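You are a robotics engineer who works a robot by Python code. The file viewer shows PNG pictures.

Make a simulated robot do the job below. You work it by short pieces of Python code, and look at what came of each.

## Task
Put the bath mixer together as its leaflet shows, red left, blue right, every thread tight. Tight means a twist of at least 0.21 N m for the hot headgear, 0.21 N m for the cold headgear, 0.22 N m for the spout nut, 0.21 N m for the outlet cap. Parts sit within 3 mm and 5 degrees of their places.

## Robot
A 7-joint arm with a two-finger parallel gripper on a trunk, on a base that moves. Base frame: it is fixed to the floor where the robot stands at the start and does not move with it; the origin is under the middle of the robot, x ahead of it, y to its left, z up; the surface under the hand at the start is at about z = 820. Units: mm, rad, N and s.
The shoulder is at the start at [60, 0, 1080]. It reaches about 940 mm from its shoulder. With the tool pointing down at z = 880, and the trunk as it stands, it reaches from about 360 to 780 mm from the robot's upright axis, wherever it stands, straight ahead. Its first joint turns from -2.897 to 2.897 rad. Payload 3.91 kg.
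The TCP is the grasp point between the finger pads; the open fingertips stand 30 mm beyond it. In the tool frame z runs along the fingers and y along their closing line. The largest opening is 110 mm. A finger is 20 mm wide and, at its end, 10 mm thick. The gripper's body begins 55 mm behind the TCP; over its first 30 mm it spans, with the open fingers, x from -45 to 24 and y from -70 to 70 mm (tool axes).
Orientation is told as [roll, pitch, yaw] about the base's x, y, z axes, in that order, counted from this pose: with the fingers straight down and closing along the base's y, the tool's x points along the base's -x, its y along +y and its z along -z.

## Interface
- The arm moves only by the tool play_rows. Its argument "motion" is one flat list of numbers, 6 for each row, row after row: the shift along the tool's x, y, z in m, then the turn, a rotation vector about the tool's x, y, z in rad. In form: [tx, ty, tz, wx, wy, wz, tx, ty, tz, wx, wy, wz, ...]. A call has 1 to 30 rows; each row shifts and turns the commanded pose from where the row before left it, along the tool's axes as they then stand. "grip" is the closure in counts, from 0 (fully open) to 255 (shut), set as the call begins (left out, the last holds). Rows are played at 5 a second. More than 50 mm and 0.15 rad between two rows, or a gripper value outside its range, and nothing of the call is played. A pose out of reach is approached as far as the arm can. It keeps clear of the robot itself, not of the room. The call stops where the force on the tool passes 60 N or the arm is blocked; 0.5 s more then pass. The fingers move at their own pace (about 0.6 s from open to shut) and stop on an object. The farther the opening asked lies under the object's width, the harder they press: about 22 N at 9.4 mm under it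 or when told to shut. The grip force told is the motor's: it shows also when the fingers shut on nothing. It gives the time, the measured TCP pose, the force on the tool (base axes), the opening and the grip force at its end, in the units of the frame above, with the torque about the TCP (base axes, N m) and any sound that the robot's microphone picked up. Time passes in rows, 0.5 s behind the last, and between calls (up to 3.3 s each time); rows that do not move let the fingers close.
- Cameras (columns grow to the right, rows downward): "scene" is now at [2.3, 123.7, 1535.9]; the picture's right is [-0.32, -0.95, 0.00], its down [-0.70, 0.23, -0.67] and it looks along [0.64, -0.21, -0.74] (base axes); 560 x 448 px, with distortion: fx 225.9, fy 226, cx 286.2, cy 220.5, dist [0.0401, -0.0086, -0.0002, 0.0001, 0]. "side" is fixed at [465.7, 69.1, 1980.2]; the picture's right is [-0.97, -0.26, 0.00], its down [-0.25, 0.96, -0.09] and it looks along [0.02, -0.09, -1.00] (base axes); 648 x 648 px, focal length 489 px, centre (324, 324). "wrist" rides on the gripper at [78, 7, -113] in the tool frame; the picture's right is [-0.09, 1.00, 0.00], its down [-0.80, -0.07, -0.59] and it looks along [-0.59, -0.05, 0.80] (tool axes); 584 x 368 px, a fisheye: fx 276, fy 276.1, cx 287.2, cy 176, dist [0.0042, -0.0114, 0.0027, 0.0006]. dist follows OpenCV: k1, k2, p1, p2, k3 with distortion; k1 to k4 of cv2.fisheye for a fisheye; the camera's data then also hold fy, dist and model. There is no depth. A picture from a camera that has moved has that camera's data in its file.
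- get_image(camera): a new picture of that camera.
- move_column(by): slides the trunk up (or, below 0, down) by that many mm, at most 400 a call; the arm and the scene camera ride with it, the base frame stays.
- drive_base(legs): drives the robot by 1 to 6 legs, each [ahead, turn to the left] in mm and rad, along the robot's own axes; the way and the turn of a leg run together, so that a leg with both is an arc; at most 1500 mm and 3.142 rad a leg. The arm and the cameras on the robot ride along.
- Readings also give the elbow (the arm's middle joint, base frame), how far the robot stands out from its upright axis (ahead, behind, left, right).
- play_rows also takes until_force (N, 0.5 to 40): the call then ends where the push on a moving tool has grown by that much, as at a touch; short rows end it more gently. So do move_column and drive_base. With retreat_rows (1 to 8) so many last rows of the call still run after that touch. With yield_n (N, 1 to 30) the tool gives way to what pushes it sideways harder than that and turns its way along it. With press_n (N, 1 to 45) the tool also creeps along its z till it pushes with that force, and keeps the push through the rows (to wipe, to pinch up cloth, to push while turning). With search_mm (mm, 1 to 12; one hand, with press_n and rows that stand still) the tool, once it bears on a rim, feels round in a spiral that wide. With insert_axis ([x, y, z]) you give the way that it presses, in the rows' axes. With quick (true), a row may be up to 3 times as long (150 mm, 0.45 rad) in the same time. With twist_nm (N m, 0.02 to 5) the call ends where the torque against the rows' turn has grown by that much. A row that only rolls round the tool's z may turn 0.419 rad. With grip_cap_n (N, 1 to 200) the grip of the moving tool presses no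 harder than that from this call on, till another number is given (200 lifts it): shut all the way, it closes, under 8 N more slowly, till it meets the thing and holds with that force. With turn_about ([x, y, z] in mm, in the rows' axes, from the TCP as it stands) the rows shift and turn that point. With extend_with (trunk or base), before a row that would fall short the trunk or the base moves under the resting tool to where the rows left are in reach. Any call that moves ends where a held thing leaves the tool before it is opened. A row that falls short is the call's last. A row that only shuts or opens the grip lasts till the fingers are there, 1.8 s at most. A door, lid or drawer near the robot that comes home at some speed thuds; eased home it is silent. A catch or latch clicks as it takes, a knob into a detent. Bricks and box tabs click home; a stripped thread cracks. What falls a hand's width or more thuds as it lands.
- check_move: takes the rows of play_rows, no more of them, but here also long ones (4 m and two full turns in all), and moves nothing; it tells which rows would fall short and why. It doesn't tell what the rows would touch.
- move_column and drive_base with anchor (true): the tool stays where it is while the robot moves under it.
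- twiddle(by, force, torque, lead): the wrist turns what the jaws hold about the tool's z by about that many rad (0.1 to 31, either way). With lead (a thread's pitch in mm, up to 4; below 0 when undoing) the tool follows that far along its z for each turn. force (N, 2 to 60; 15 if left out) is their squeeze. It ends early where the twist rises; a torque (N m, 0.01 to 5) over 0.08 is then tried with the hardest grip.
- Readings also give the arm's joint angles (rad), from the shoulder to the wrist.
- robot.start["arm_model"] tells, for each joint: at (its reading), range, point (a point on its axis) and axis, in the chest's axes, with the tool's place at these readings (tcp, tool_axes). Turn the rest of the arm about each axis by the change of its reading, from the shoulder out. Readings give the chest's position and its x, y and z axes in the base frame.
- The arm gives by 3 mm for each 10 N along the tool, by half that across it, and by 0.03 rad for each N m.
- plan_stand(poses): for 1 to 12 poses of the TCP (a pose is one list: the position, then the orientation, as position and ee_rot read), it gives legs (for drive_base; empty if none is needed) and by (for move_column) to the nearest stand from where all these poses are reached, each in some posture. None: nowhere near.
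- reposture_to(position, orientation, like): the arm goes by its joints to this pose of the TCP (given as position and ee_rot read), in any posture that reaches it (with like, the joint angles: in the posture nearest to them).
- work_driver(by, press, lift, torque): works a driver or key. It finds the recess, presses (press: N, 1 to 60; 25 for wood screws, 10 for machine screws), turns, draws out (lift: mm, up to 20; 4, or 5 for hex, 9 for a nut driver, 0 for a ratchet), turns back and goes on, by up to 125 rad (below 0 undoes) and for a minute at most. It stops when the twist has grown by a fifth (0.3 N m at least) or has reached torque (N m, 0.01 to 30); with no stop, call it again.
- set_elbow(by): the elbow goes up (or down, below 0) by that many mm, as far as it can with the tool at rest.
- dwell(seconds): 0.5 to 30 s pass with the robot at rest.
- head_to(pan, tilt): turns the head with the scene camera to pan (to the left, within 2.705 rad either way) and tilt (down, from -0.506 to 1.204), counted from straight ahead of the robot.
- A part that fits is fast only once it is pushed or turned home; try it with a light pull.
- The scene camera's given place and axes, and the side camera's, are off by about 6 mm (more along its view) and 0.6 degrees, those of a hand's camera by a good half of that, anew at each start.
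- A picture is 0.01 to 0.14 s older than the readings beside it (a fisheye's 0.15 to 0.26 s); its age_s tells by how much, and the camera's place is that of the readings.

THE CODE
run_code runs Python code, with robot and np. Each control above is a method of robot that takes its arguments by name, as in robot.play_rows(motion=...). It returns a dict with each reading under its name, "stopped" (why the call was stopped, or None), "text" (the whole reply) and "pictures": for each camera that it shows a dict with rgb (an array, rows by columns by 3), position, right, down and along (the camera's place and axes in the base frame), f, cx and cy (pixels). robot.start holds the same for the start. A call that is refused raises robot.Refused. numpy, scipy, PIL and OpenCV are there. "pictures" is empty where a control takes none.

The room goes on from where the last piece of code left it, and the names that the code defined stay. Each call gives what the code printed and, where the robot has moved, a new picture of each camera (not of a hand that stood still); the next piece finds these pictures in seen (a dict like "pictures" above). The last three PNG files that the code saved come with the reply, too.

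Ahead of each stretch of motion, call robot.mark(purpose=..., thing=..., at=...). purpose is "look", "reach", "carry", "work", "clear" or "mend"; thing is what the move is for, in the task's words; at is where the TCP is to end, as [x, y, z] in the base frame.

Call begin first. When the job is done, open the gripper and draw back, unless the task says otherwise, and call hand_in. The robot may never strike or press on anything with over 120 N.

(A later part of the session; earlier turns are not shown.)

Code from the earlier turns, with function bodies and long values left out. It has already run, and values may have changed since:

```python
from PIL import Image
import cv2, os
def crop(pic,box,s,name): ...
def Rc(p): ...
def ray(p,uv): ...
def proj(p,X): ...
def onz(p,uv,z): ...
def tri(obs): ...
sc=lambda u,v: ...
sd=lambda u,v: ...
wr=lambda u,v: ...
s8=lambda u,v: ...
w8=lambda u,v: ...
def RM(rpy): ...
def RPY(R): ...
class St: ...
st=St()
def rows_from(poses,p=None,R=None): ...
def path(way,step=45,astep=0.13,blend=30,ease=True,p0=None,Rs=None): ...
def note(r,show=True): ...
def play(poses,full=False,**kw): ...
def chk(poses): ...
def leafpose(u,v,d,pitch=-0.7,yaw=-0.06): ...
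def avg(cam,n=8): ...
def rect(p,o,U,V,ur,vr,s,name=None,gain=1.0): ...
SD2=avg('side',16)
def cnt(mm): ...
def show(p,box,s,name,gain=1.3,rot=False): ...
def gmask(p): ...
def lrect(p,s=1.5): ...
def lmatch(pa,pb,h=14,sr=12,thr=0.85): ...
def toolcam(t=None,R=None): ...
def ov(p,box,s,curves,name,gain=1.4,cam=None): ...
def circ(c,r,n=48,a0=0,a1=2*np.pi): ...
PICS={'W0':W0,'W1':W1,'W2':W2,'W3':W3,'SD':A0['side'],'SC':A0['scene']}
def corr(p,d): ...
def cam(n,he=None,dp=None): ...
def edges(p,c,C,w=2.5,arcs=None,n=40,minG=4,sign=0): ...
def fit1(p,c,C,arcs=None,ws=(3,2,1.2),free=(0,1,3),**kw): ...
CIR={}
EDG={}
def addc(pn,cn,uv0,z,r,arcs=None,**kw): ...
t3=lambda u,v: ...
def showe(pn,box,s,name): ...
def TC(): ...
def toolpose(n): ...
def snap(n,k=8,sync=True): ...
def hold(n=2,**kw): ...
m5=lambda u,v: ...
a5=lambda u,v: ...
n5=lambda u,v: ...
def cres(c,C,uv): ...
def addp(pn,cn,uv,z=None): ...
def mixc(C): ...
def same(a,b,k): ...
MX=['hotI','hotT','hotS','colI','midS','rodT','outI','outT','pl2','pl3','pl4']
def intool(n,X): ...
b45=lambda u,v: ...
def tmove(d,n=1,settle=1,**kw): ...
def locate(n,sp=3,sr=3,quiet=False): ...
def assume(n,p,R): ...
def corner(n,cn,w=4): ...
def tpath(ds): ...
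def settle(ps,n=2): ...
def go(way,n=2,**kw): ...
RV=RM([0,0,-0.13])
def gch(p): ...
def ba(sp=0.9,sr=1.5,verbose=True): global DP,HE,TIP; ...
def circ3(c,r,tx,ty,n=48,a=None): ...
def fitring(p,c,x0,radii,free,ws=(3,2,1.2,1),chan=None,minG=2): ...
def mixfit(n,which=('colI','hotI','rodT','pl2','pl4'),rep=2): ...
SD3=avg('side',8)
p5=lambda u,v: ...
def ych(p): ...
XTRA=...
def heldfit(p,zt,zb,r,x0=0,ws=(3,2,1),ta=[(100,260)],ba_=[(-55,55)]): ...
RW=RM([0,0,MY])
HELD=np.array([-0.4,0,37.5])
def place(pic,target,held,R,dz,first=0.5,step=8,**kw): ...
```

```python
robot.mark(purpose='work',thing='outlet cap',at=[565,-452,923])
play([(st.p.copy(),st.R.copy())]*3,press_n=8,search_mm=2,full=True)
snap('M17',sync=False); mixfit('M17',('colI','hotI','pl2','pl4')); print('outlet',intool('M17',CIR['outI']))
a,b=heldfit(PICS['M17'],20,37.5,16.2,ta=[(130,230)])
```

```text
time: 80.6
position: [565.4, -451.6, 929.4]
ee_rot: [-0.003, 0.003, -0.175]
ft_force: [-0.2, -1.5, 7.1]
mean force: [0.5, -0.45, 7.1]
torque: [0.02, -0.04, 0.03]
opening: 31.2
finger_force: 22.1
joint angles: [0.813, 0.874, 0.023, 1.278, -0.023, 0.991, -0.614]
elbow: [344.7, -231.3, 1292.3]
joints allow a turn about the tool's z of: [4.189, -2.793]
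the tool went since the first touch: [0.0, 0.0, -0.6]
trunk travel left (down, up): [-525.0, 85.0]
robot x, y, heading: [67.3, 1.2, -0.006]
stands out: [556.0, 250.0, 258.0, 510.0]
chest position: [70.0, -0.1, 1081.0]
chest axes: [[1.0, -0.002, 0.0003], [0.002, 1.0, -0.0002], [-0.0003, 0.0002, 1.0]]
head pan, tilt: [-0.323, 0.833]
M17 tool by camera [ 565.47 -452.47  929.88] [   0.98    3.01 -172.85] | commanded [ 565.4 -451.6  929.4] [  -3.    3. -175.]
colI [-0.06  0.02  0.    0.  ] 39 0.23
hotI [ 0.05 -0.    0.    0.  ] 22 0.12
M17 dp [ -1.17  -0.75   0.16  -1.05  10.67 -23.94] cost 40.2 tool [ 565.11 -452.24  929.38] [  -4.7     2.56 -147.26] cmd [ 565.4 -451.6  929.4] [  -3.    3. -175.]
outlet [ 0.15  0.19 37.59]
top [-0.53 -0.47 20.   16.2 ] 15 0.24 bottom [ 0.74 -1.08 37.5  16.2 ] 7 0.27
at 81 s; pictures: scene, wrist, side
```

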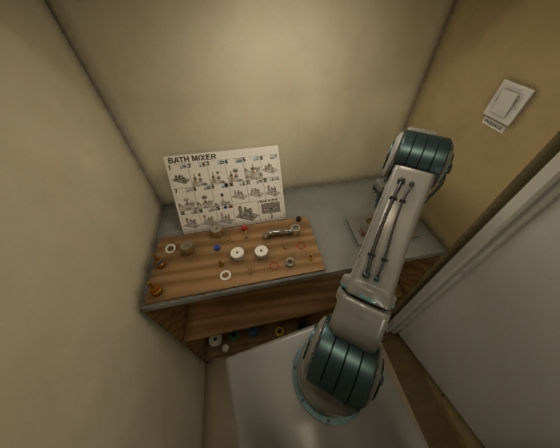

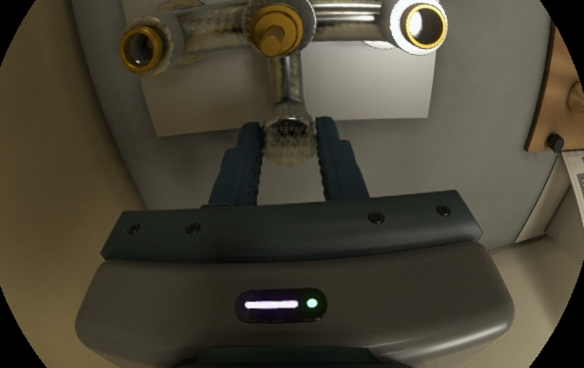

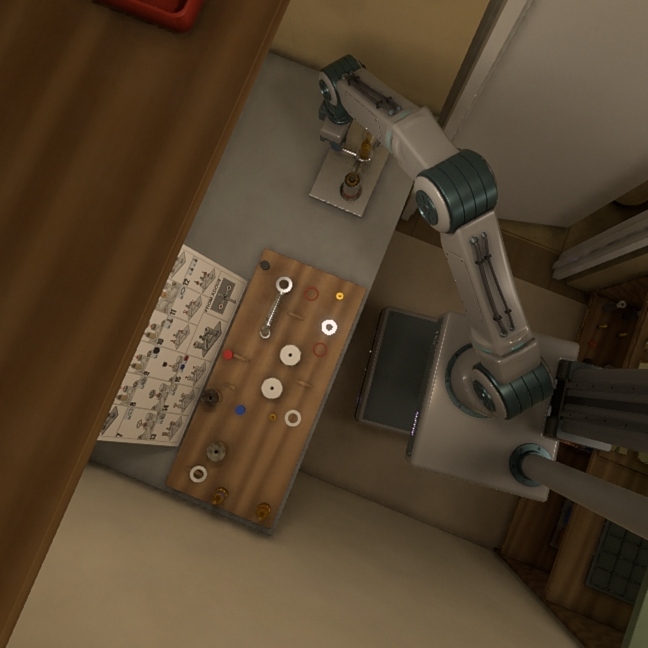

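```python
SD4=avg('side',12)
a=show(SD3,(300,140,380,225),9,None,1.8); b=show(SD4,(300,140,380,225),9,None,1.8)
Image.fromarray(np.hstack([a,b])).save('a.png')
for im in(SD2,SD3,SD4):
    g=im['f32'].mean(2).astype(np.float32)
    print([cv2.cornerSubPix(g,np.array([[u]],np.float32),(3,3),(-1,-1),(3,30,0.01))[0,0] for u in(s8(72,796),s8(490,972))])
print(corner('M16','pl2'),corner('M16','pl4'),EDG['M17','pl2'][0],EDG['M17','pl4'][0])
Image.fromarray(np.vstack([show(PICS[n],(100,0,584,170),3,None) for n in('M16','M17')])).save('b.png')
```

```text
[array([308.15, 193.97], dtype=float32), array([360.16, 216.6 ], dtype=float32)]
[array([308.11, 193.88], dtype=float32), array([360.14, 216.59], dtype=float32)]
[array([308.11, 193.89], dtype=float32), array([360.12, 216.6 ], dtype=float32)]
[426.85 116.54] [157.63 137.04] [426.79 117.35] [157.22 136.78]
at 81 s; pictures: a.png, b.png
```

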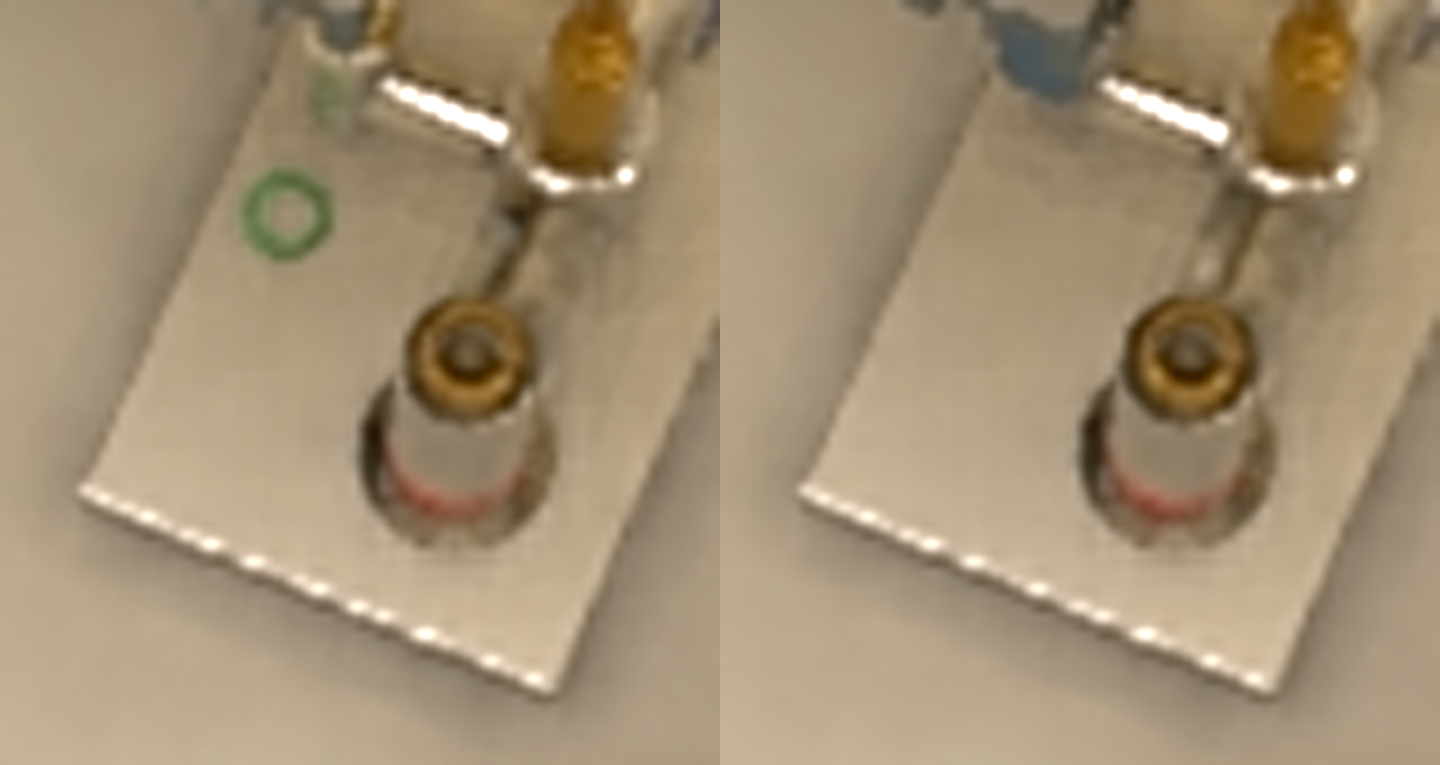

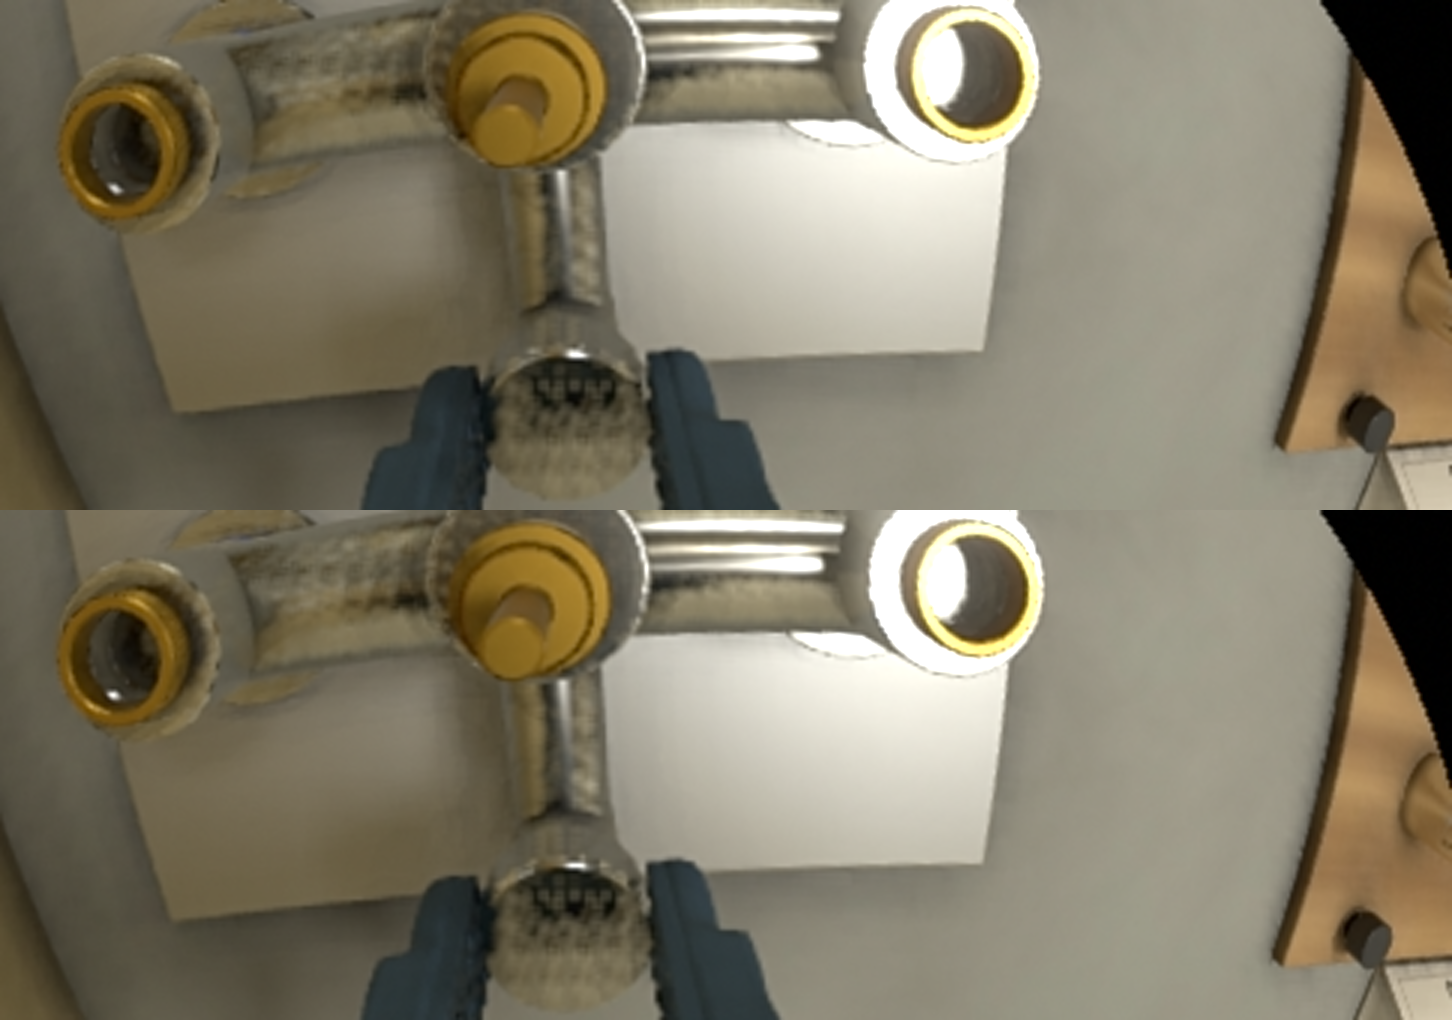

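```python
r=robot.twiddle(by=31,force=15,torque=0.3,lead=1.5); note(r,False); print(r['text']); st.p,st.R=st.mp.copy(),st.mR.copy()
snap('M18',sync=False); show(PICS['M18'],(215,70,365,190),6,'a.png',1.7);
```

```text
time: 138.9
position: [565.9, -453.1, 925.5]
ee_rot: [0.001, -0.004, 2.269]
ft_force: [-0.7, 0.7, 0.3]
mean force: [-0.32, -0.01, -0.3]
torque: [0.02, -0.01, -0.02]
opening: 48.2
finger_force: 0.0
joint angles: [0.384, 1.023, -0.782, 1.278, 0.728, 1.129, 2.784]
elbow: [433.0, -150.3, 1257.2]
trunk travel left (down, up): [-525.0, 85.0]
robot x, y, heading: [67.4, 1.2, -0.006]
stands out: [566.0, 250.0, 258.0, 542.0]
chest position: [70.5, -0.3, 1080.9]
chest axes: [[1.0, -0.0018, -0.0001], [0.0018, 1.0, 0.0001], [0.0001, -0.0001, 1.0]]
head pan, tilt: [-0.323, 0.833]
fingers rolled: 19.548
strokes: 7
M18 tool by camera [ 564.06 -452.46  925.58] [   1.45   -4.52 2270.84] | commanded [ 565.9 -453.1  925.5] [   1.   -4. 2269.]
at 139 s; pictures: scene, wrist, side, a.png
```

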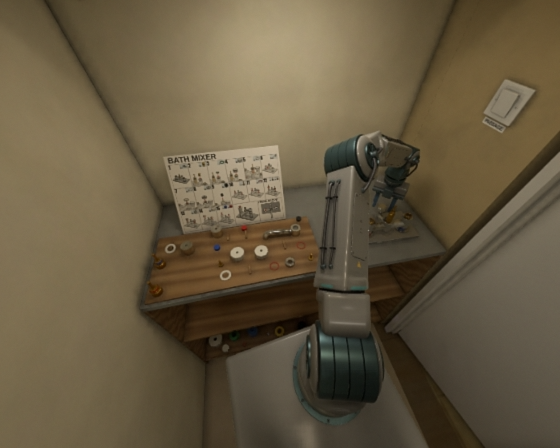

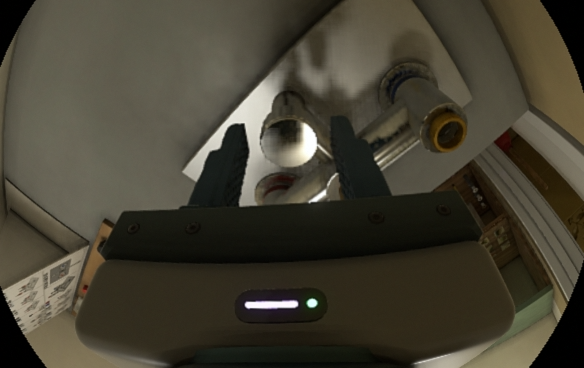

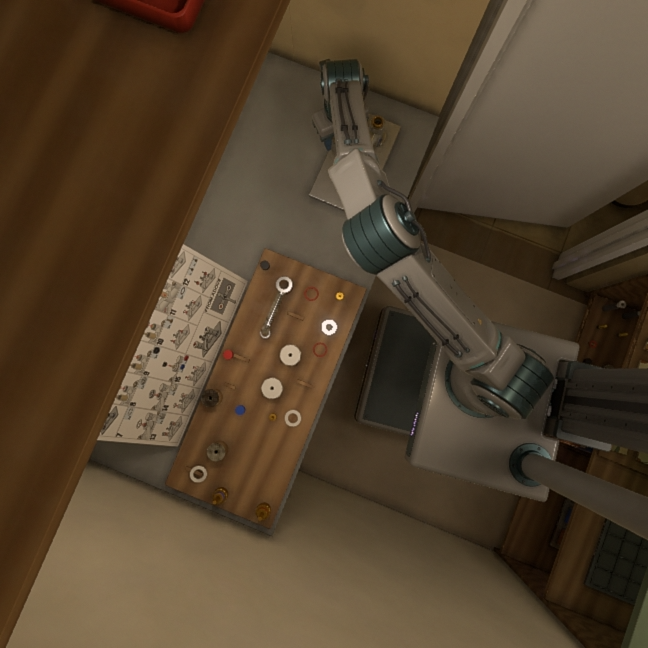

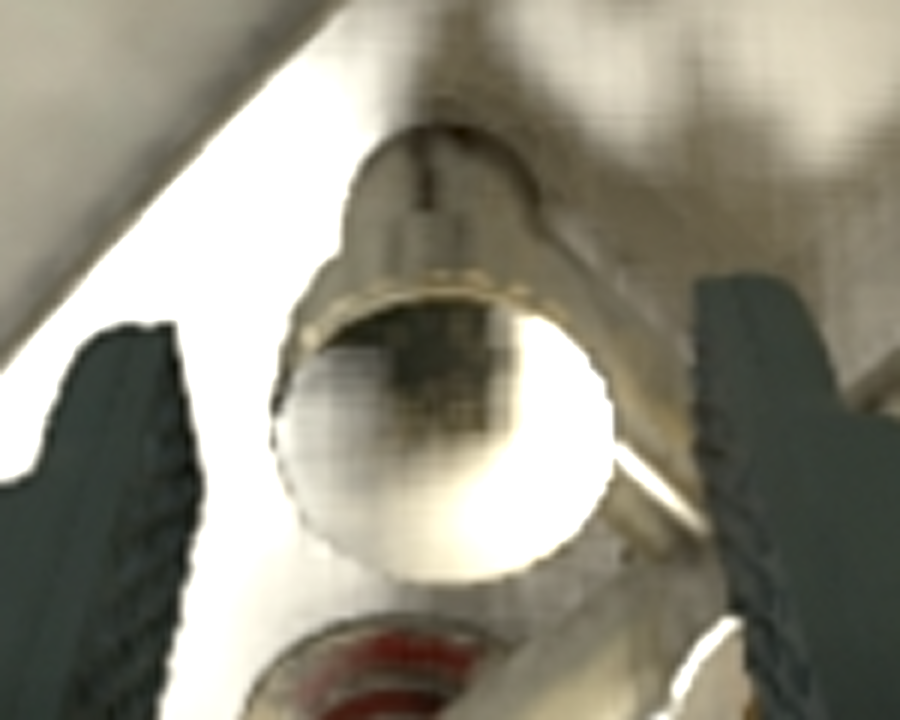

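```python
print(r['stopped'], [k for k in r if k not in robot.start])
addc('M18','colI',None,0,0,ws=(4,2,1),sign=1)
for k in('pl2','pl3','pl4'): print(k,proj(cam('M18'),CIR[k][:3]))
addp('M18','pl2',corner('M18','pl2')); addp('M18','pl3',corner('M18','pl3'))
locate('M18',1.5,1.5); o=intool('M18',CIR['outI']); print('outlet',o)
for fr in((2,3),(1,2),(0,1,2)):
    print(fit1(PICS['M18'],TC(),[o[0],o[1],19,16.0],[(100,260)],ws=(3,2,1),free=fr,n=60)[::2])
print('before',fit1(PICS['M16'],TC(),[0.0,0.27,19,16.0],[(130,230)],ws=(3,2,1),free=(1,2),n=60)[::2])
showe('M18',(160,0,500,200),4,'a.png');
```

```text
None ['mean force', 'fingers rolled', 'strokes']
M18 colI [ 488.48 -516.05  907.22    9.69] 40 0.12
pl2 [[180.63 170.63]]
pl3 [[472.16  98.22]]
pl4 [[383.39 -34.19]]
M18 dp [-0.83 -1.26 -0.32 -0.75  0.3  -0.17] cost 7.4 tool [ 565.35 -452.92  925.14] [   1.52   -5.28 2271.16] cmd [ 565.9 -453.1  925.5] [   1.   -4. 2269.]
outlet [-0.69 -0.15 33.36]
(array([-0.69, -0.15, 20.33, 16.21]), 0.1286905562483099)
(array([-0.69, -0.04, 19.95, 16.  ]), 0.13475190568640494)
(array([ 0.17, -0.  , 18.75, 16.  ]), 0.1265291470737242)
before (array([ 0.  , -0.34, 19.34, 16.  ]), 0.10768314600730165)
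at 139 s; pictures: a.png
```

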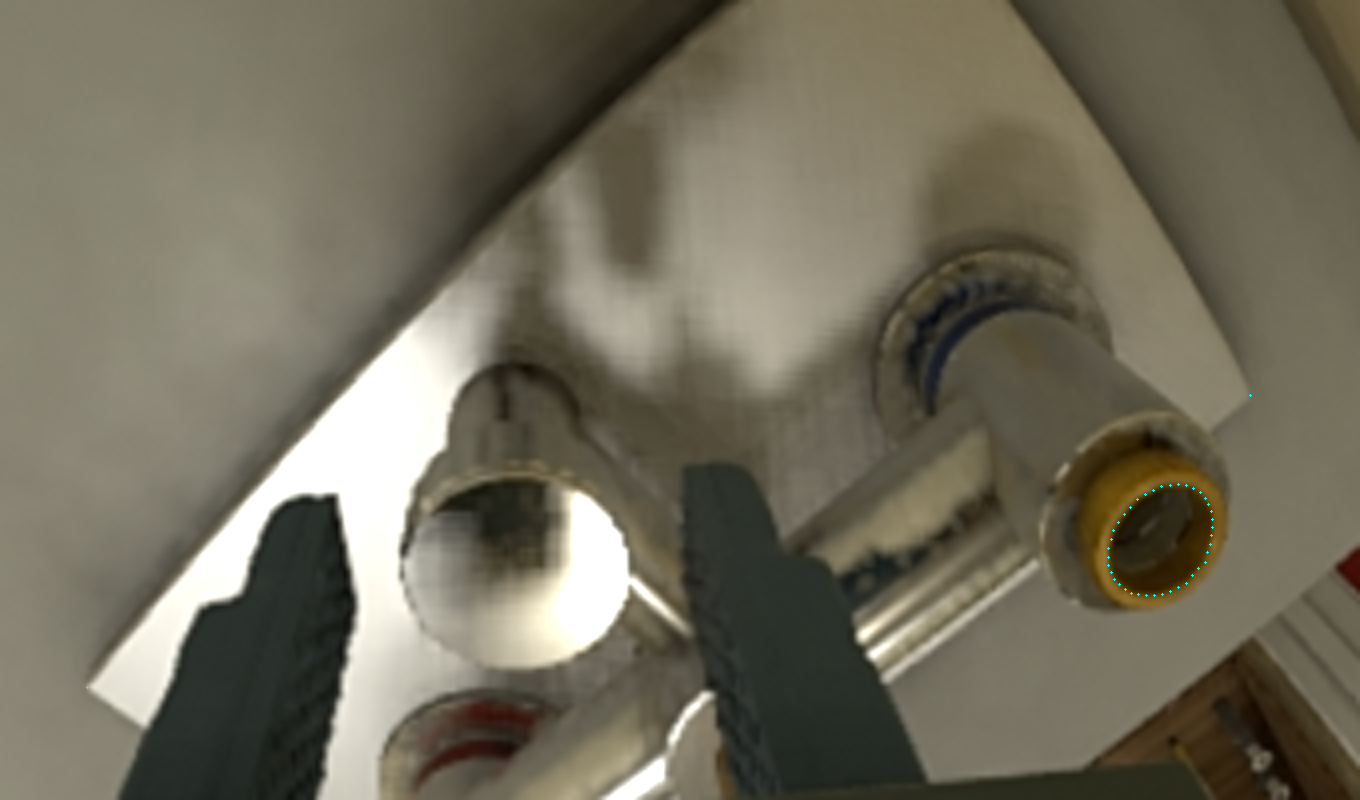

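```python
r=robot.twiddle(by=20,force=15,torque=0.3,lead=1.5); note(r,False); print(r['text']); st.p,st.R=st.mp.copy(),st.mR.copy()
snap('M19',sync=False)
print(fit1(PICS['M19'],TC(),[0,0,19,16.0],[(100,260)],ws=(3,2,1),free=(0,1,2),n=60)[::2])
```

```text
time: 195.3
position: [565.2, -452.3, 924.7]
ee_rot: [-0.001, 0.012, -1.706]
ft_force: [-0.6, 0.2, 0.1]
mean force: [-0.19, 0.27, 0.04]
torque: [-0.01, 0.02, -0.01]
opening: 48.0
finger_force: 0.0
joint angles: [0.632, 0.904, -0.304, 1.276, 0.291, 1.012, 0.724]
elbow: [378.5, -199.2, 1286.9]
trunk travel left (down, up): [-525.0, 85.0]
robot x, y, heading: [67.4, 1.2, -0.006]
stands out: [556.0, 250.0, 258.0, 511.0]
chest position: [70.5, -0.3, 1080.9]
chest axes: [[1.0, -0.0019, -0.0001], [0.0019, 1.0, 0.0001], [0.0001, -0.0001, 1.0]]
head pan, tilt: [-0.323, 0.833]
fingers rolled: 10.175
strokes: 6
stopped: the twist at the wrist rose to the torque asked for
M19 tool by camera [ 565.19 -453.83  924.84] [   -1.66    11.34 -1705.71] | commanded [ 565.2 -452.3  924.7] [   -1.    12. -1706.]
(array([-8.63, -0.51, 31.51, 16.  ]), 0.2806618881625934)
at 195 s; pictures: scene, wrist, side
```

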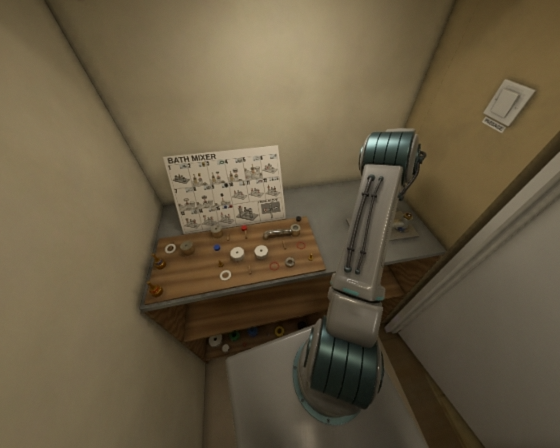

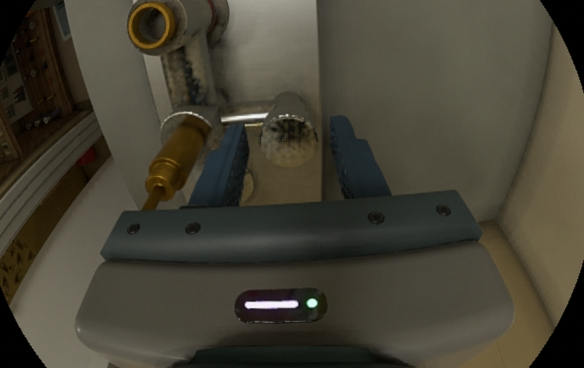

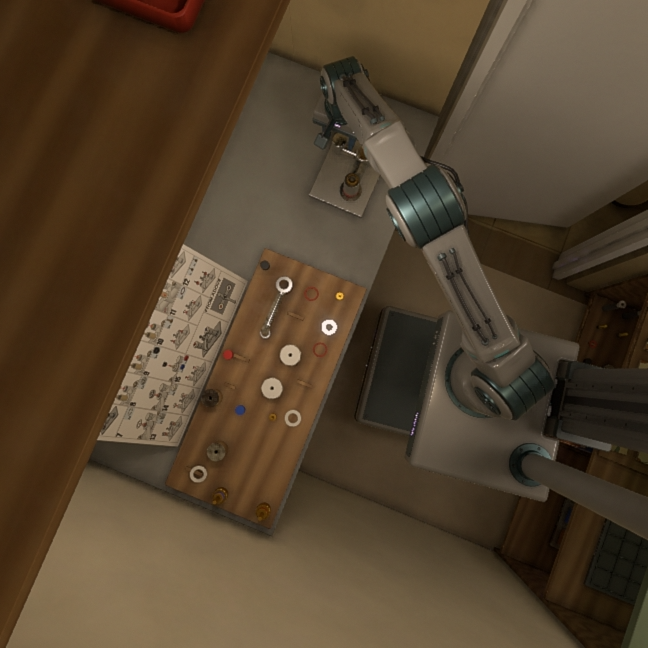

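```python
def platechk():
    im=avg('side',6); g=im['f32'].mean(2).astype(np.float32)
    print('plate',[cv2.cornerSubPix(g,np.array([[u]],np.float32),(3,3),(-1,-1),(3,30,0.01))[0,0] for u in(s8(72,796),s8(490,972))],'was 308.11 193.88 / 360.14 216.59')
    return im
platechk()
m=CIR['midS']
def axisfit(n,z,r,arcs,ctr=None,**kw):
    ctr=CIR['midS'] if ctr is None else ctr
    C,uv,e=fit1(PICS[n],cam(n),[ctr[0],ctr[1],z,r],arcs,free=(2,3),**kw); print(n,C,len(uv),round(e,2)); return C,uv
k10=lambda u,v:(445+(u+.5)/10-.5,60+(v+.5)/10-.5)
c=cam('P4')
def axz(n,uv,ctr):
    c=cam(n); d=ray(c,uv)[0]; t=np.dot(ctr[:2]-c['position'][:2],d[:2])/np.dot(d[:2],d[:2]); return c['position']+d*t
print(axz('P4',k10(645,660),m),axz('P4',k10(380,450),m))
C1,u1=axisfit('P4',axz('P4',k10(645,660),m)[2],8,None,ws=(3,2,1)); C2,u2=axisfit('P4',axz('P4',k10(380,450),m)[2],11,[(-120,60),(200,240)],ws=(3,2,1))
CIR['spgT']=C1; EDG['P4','spgT']=u1; CIR['spgS']=C2; EDG['P4','spgS']=u2
for n in('M10','M11'):
    C,u=axisfit(n,C1[2],C1[3],None,ws=(2,1)); EDG[n,'spgT']=u
    C,u=axisfit(n,C2[2],C2[3],[(-120,60)],ws=(2,1)); EDG[n,'spgS']=u
for n in('M14','M3'):
    C,u=axisfit(n,C2[2],C2[3],[(30,150)],ws=(2,1))
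XTRA+=[same('spgT','midS',[0,1]),same('spgS','midS',[0,1])]
print(fit1(PICS['P5'],cam('P5'),np.r_[CIR['wr1'][:3],11.5],ws=(2,1),sign=1)[::2])
Image.fromarray(np.hstack([showe('P4',(440,55,545,165),7,None),showe('M10',(350,55,455,165),7,None)])).save('a.png')
for k in [k for k in EDG if k[0]=='M17']: EDG.pop(k)
ba(verbose=MX+['spgT','spgS'])
```

```text
plate [array([308.09, 193.96], dtype=float32), array([360.05, 216.6 ], dtype=float32)] was 308.11 193.88 / 360.14 216.59
[ 502.23 -442.07  940.07] [ 502.24 -442.06  928.33]
P4 [ 501.94 -442.27  940.76    7.74] 16 0.54
P4 [ 501.94 -442.27  929.     10.39] 14 0.25
M10 [ 501.94 -442.27  941.7     7.77] 29 0.2
M10 [ 501.94 -442.27  930.37   10.49] 12 0.46
M11 [ 501.94 -442.27  941.3     7.67] 22 0.38
M11 [ 501.94 -442.27  929.08    9.7 ] 10 0.07
M14 [ 501.94 -442.27  930.96   10.28] 14 0.05
M3 [ 501.94 -442.27  930.32   10.38] 13 0.14
(array([509.25, 192.97, 831.9 ,  11.69]), 0.11788143639226892)
HE [-0.19  4.28  0.33 -2.63 -1.66 -1.74] sd [0.2  0.26 0.42 1.   0.89 0.95] tip [ 9.56 29.82  0.84] cam in tool [  76.09    6.62 -114.15]
hotI [ 513.64 -368.09  907.38    9.75] [0.34 0.34 0.52 0.04]
outI [ 564.86 -452.16  891.9     7.86] [0.37 0.33 0.6  0.1 ]
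outT [ 564.88 -452.17  891.9    11.55] [0.38 0.33 0.6  0.06]
midS [ 501.9  -442.22  892.86   19.3 ] [0.36 0.33 0.57 0.06]
colI [ 490.2  -516.36  907.38    9.64] [0.4  0.4  0.52 0.03]
rodT [ 501.89 -442.22  969.43    2.62] [0.36 0.33 0.61 0.02]
pl2 [ 608.21 -334.49  832.98    0.  ] [0.42 0.42 0.69 0.07]
pl4 [ 570.65 -579.19  832.98    0.  ] [0.48 0.56 0.69 0.08]
pl3 [ 433.91 -557.05  832.98    0.  ] [0.67 0.65 0.69 0.13]
spgT [ 501.91 -442.21  941.16    7.71] [0.36 0.33 0.52 0.04]
spgS [ 501.93 -442.21  929.54   10.32] [0.36 0.33 0.54 0.05]
bad [(('M1', 'midS'), 4.9), (('M3', 'rodT'), 4.2), (('M4', 'rodT'), 4.6), (('M11', 'spgS'), 8.9), ('pose P4', 4.9)]
at 195 s; pictures: a.png
```

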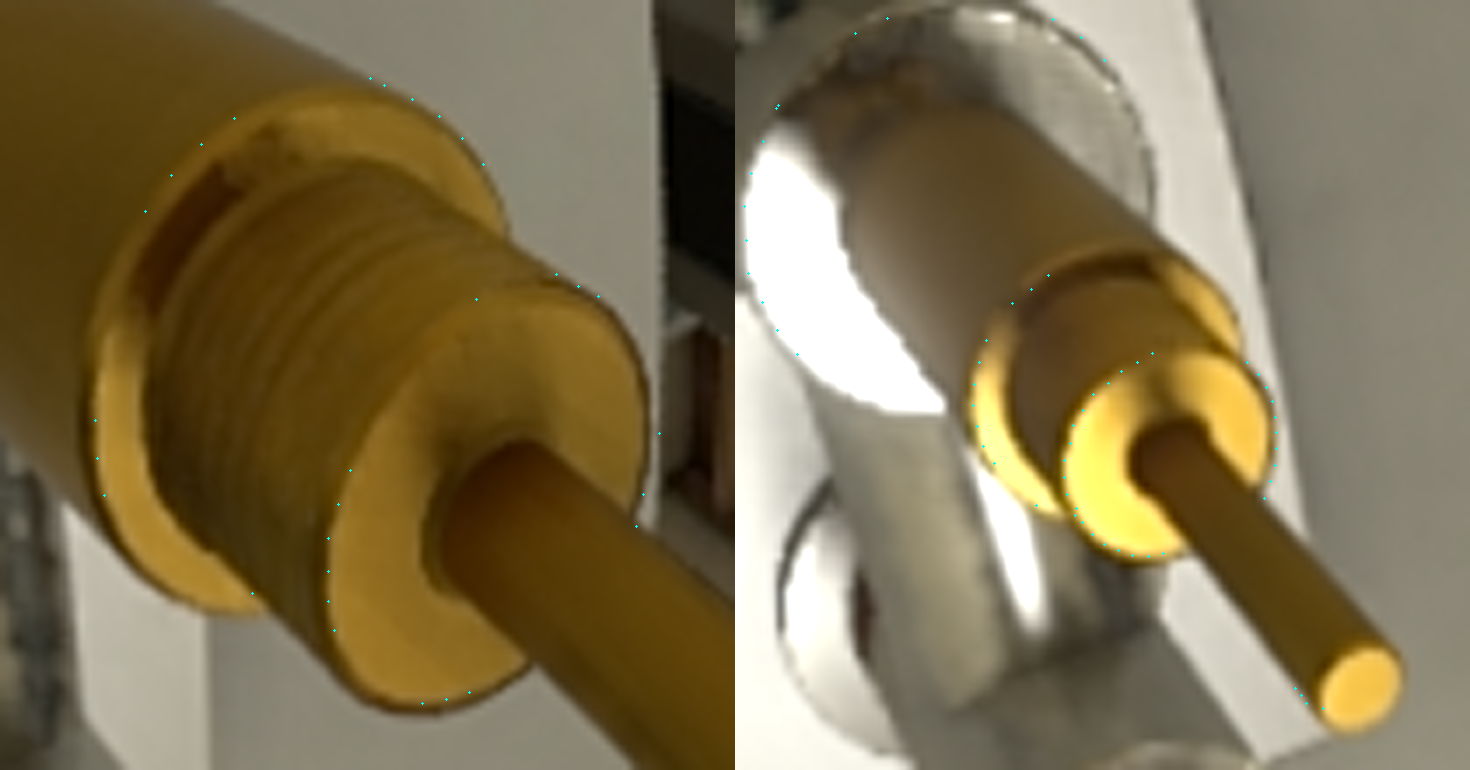

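```python
for k in [('M11','spgS'),('P4','spgS'),('P4','spgT'),('M10','spgS')]: EDG.pop(k)
XTRA[:]=[x for x in XTRA if 'spgS' not in x[1]]; CIR['spgS'][2:]=[930,10.4]
ba(verbose=['midS','rodT','spgT','wr1'])
def resync(): st.p,st.R=st.mp.copy(),st.mR.copy()
resync(); w=CIR['wr1']
robot.mark(purpose='clear',thing='outlet cap',at=[565,-452,960])
robot.mark(purpose='reach',thing='white washer',at=[float(w[0]),float(w[1]),860.])
go([(st.p+[0,0,45],None),((515,140,930),RV),((w[0],w[1],872),RV)],blend=25,n=3,grip=cnt(47))
snap('P6',sync=False)
def ringpic(n,name,ro,ri,arcs=None,chan=None,so=-1,si=1):
    p=PICS[n]; p=chan(p) if chan else p
    C,uv,m=fit1(p,cam(n),np.r_[CIR[name][:3],ro],arcs,ws=(6,3,1.5,1),sign=so,free=(0,1)); EDG[n,name]=uv; print(name,C,len(uv),m)
    x,m,_=fitring(PICS[n],cam(n),np.r_[C[:3],0,0],[(ro,so,None,0),(ri,si,None,0)],[0,1],ws=(1.5,1),chan=chan); print(x,m,'in tool',intool(n,x[:3])); return x
WR=[(18.7,-1,None,0),(11.6,1,None,0)]
x=ringpic('P6','wr1',18.7,11.6)
showe('P6',(150,40,450,200),4,'a.png');
```

```text
HE [-0.19  4.43  0.39 -1.66 -1.7  -1.79] sd [0.2  0.27 0.42 1.07 0.9  0.95] tip [ 9.55 29.82  0.83] cam in tool [  75.93    6.61 -114.19]
wr1 [509.02 192.85 831.9   18.72] [0.58 0.58 0.44 0.09]
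midS [ 501.91 -442.25  892.81   19.31] [0.36 0.33 0.57 0.06]
rodT [ 501.92 -442.25  969.55    2.62] [0.36 0.33 0.62 0.02]
spgT [ 501.92 -442.25  941.48    7.71] [0.36 0.33 0.54 0.05]
bad [(('M1', 'midS'), 4.7), (('M2', 'midS'), 4.0), (('M3', 'rodT'), 4.3), (('M4', 'rodT'), 4.6)]
t 199.4 pos [511.7, 196.2, 872.0] rot [0.0, 0.002, -0.134] F [0.7, -0.4, 0.1] T [0.01, -0.03, -0.01] open 47.2 ff 0.1 stop None | log 0
  >> ['mean force: [-0.26, 0.29, -0.68]', "joints allow a turn about the tool's z of: [3.316, -4.538]"]
P6 tool by camera [512.62 194.92 873.12] [  -0.96    1.38 -131.09] | commanded [509.02 192.85 872.  ] [   0.    0. -130.]
wr1 [510.47 193.68 831.9   18.7 ] 38 0.2396293861798723
[510.42 193.67 831.9    0.     0.  ] 0.2692149936703949 in tool [ 1.96 -1.49 41.23]
at 199 s; pictures: scene, wrist, side, a.png
```

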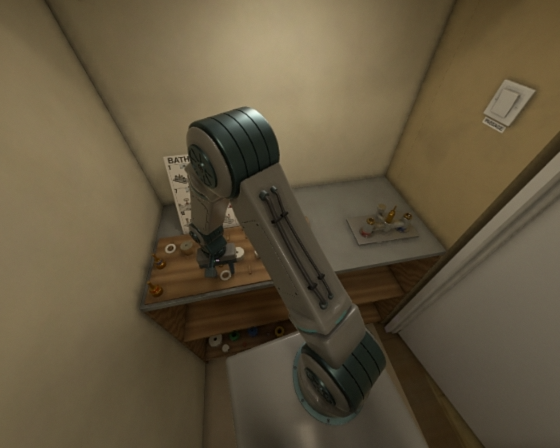

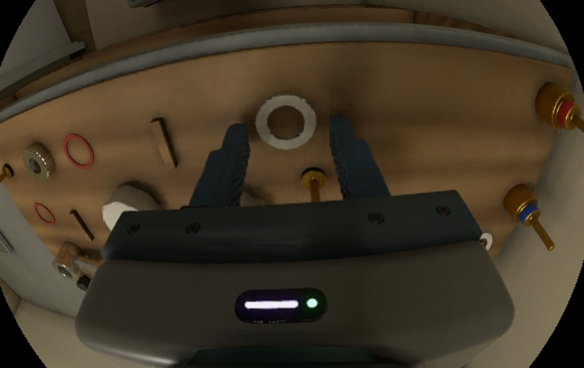

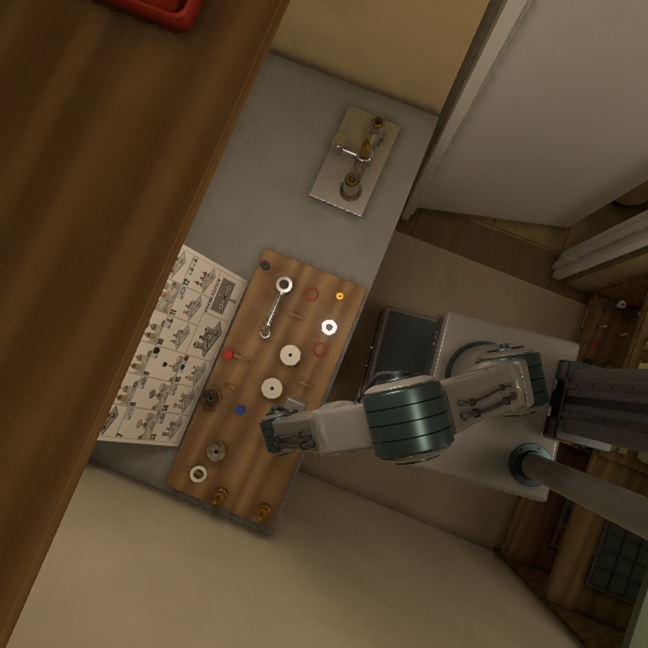

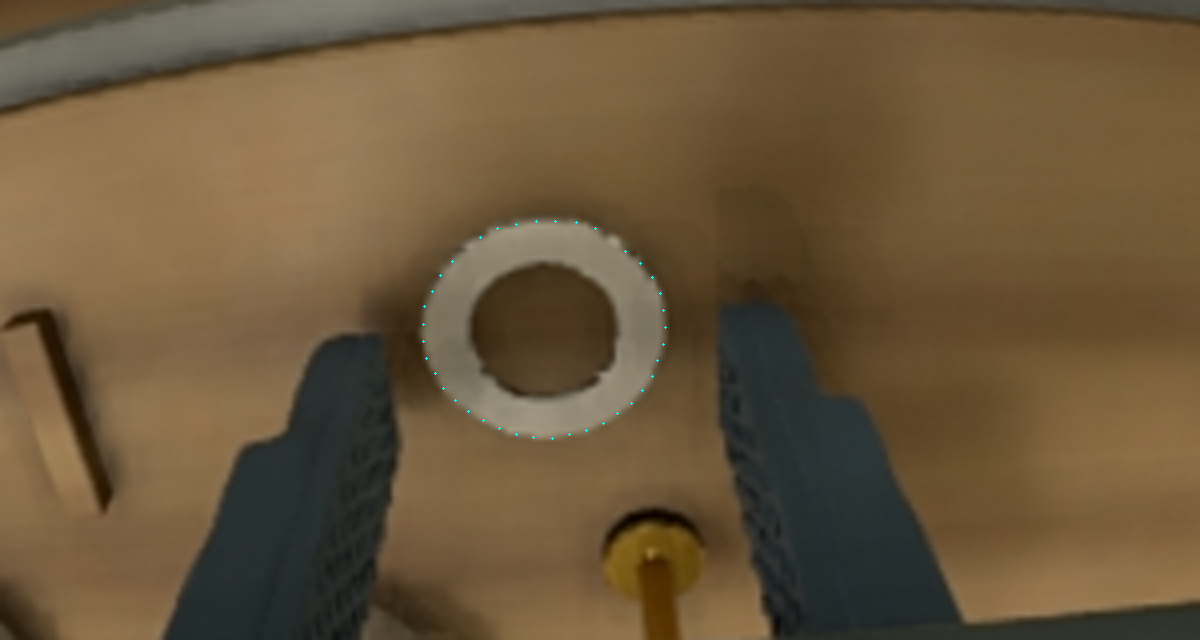

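```python
st.p,st.R=toolpose('P6'); st.p[2]=872.4
def ringpick(dxy,dz,op,cap=7):
    play(tpath([[dxy[0]*0.6,dxy[1]*0.6,dz*0.4],[dxy[0]*0.4,dxy[1]*0.4,dz*0.4],[0,0,dz*0.2]]+[[0,0,1.7]]*4),until_force=3,grip=cnt(op))
    play(tpath([[0,0,1.0]]+[[0,0,0]]*4),grip=255,grip_cap_n=cap)
ringpick((2.2,-1.5),12.4,43)
snap('G4',sync=False); x,m,_=fitring(PICS['G4'],TC(),[0,0,28,0,0],WR,[0,1,3,4]); print(x,m)
show(PICS['G4'],(235,85,345,180),7,'a.png',1.7);
```

```text
t 200.9 pos [508.8, 193.1, 860.9] rot [0.0, 0.002, -0.134] F [0.8, 0.4, 0.1] T [0.03, -0.01, 0.0] open 43.5 ff 0.1 stop stopped in row 5: the force on the tool changed by as much as was asked; the commanded pose now lies on the row's line, as far along as the tool got | log 0
  >> ["joints allow a turn about the tool's z of: [3.491, -4.712]", "stopped in row 5: the force on the tool changed by as much as was asked; the commanded pose now lies on the row's line, as far along as the tool got"]
t 202.0 pos [509.2, 192.6, 860.9] rot [0.0, 0.001, -0.133] F [0.4, -1.2, 2.8] T [-0.02, -0.02, -0.03] open 36.2 ff 6.3 stop None | log 0
  >> ['mean force: [-0.29, -0.21, 3.06]', "joints allow a turn about the tool's z of: [3.491, -4.712]"]
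G4 tool by camera [509.33 191.06 861.37] [   0.57   -0.55 -132.43] | commanded [508.8 193.1 859.9] [  -0.    2. -134.]
[-3.5  -0.05 28.    0.01 -0.01] 0.25292040729500276
at 202 s; pictures: scene, wrist, side, a.png
```

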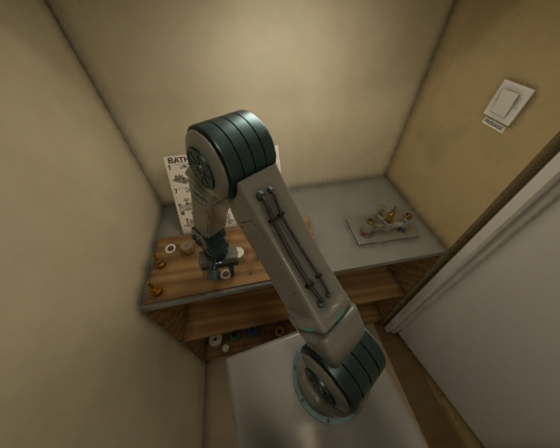

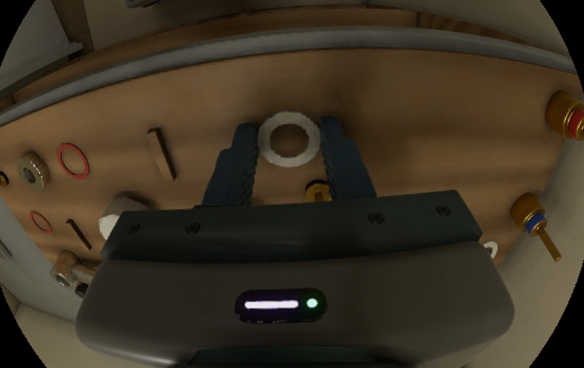

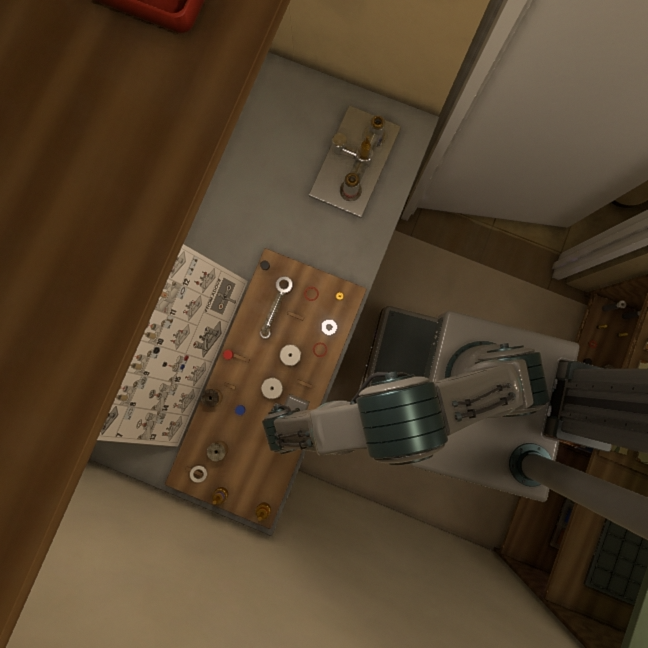

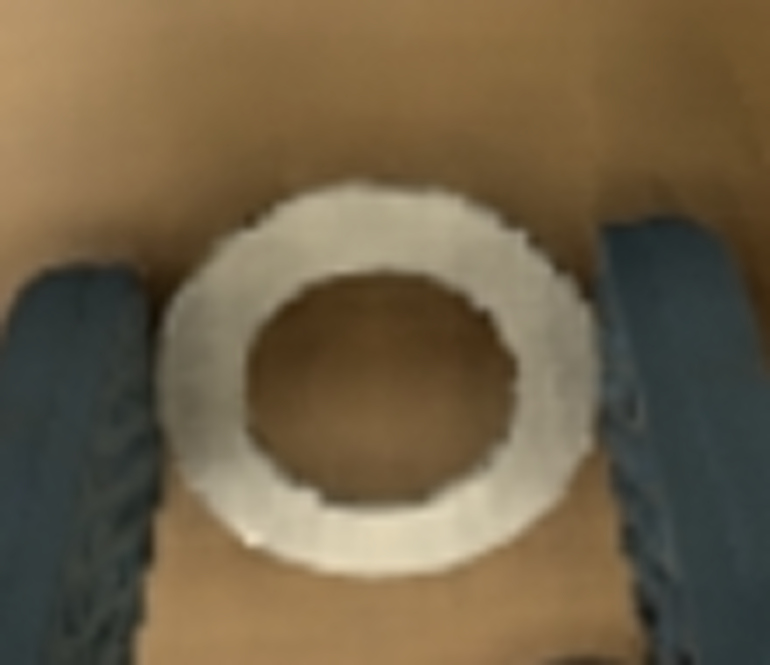

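```python
m_=CIR['midS']
robot.mark(purpose='carry',thing='white washer',at=[float(m_[0]),float(m_[1]),923.])
play(tpath([[0,0,-3],[0,0,-5],[0,0,0],[0,0,0]]))
Q1=avg('wrist',5); x,m,_=fitring(Q1,TC(),x,WR,[0,1,3,4]); print(x,m)
```

```text
t 202.9 pos [508.7, 192.7, 867.9] rot [0.0, 0.001, -0.133] F [0.5, 0.0, -0.3] T [-0.01, 0.01, 0.05] open 36.2 ff 6.6 stop None | log 0
  >> ['mean force: [0.47, 0.25, -0.07]', "joints allow a turn about the tool's z of: [3.316, -4.712]"]
[-3.37  0.01 28.    0.01 -0.  ] 0.2630834146402412
at 203 s; pictures: scene, wrist, side
```

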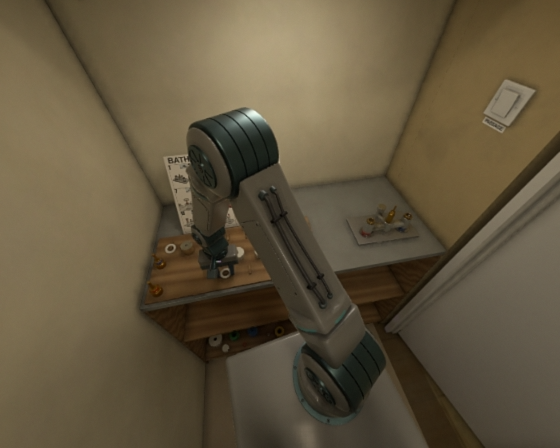

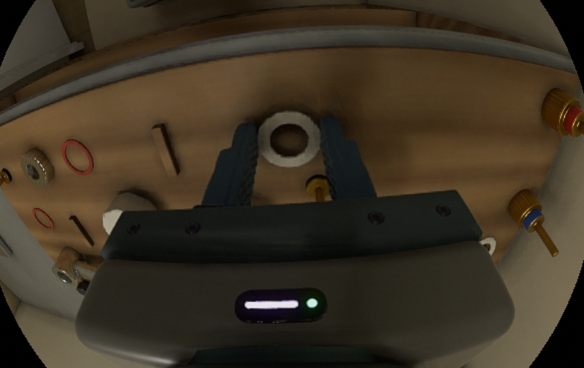

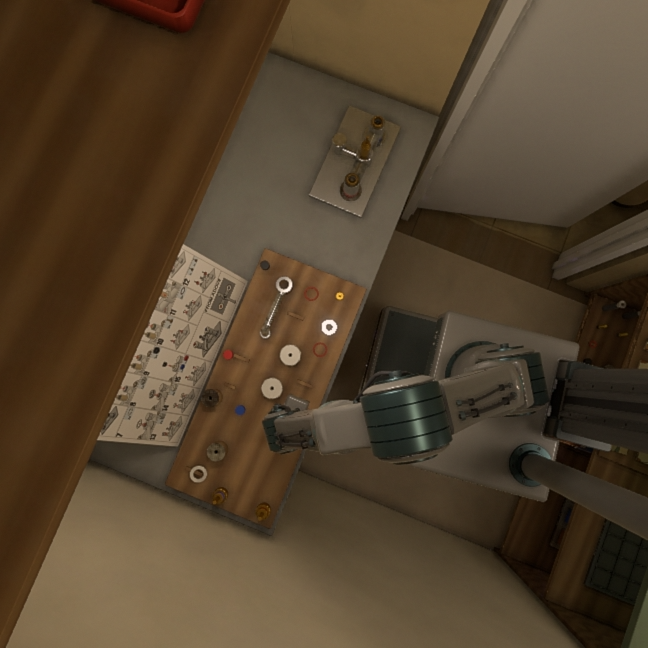

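```python
HELD=np.array([x[0],0,30]); q=np.array([m_[0],m_[1],948])-RW@HELD
st.R=st.mR.copy()
ps=path([(st.p+[0,-10,60],None),((q[0],q[1]+110,1018),RW),((q[0],q[1],1018),RW),((q[0],q[1],1008),RW)],step=36,blend=16)
play(settle(ps,2))
snap('M20',sync=False); mixfit('M20',('colI','hotI','pl2','pl4'))
x,m,_=fitring(PICS['M20'],TC(),x,WR,[0,1,3,4]); print(x,m); print('axis',intool('M20',CIR['spgT']))
showe('M20',(130,30,450,200),4,'a.png');
```

```text
t 207.6 pos [500.4, -443.6, 1005.1] rot [0.002, 0.001, -0.157] F [0.1, -0.1, 0.1] T [0.0, 0.03, 0.01] open 36.2 ff 6.5 stop None | log 0
  >> ['mean force: [0.31, -0.14, -0.43]', "joints allow a turn about the tool's z of: [4.363, -2.967]"]
M20 tool by camera [ 499.95 -444.27 1005.91] [   2.23    3.81 -155.32] | commanded [ 498.58 -441.73 1008.  ] [   0.      0.   -155.66]
colI [0.02 0.   0.   0.  ] 37 0.22
hotI [-0.04 -0.02  0.    0.  ] 22 0.11
M20 dp [ 0.87 -0.18 -0.88  0.46  0.25  1.02] cost 8.8 tool [ 499.48 -443.21 1006.48] [   3.07    4.19 -155.99] cmd [ 498.58 -441.73 1008.  ] [   0.      0.   -155.66]
[-3.39 -0.15 28.   -0.08 -0.  ] 0.3831536493732869
axis [-2.54  1.14 64.99]
at 208 s; pictures: scene, wrist, side, a.png
```

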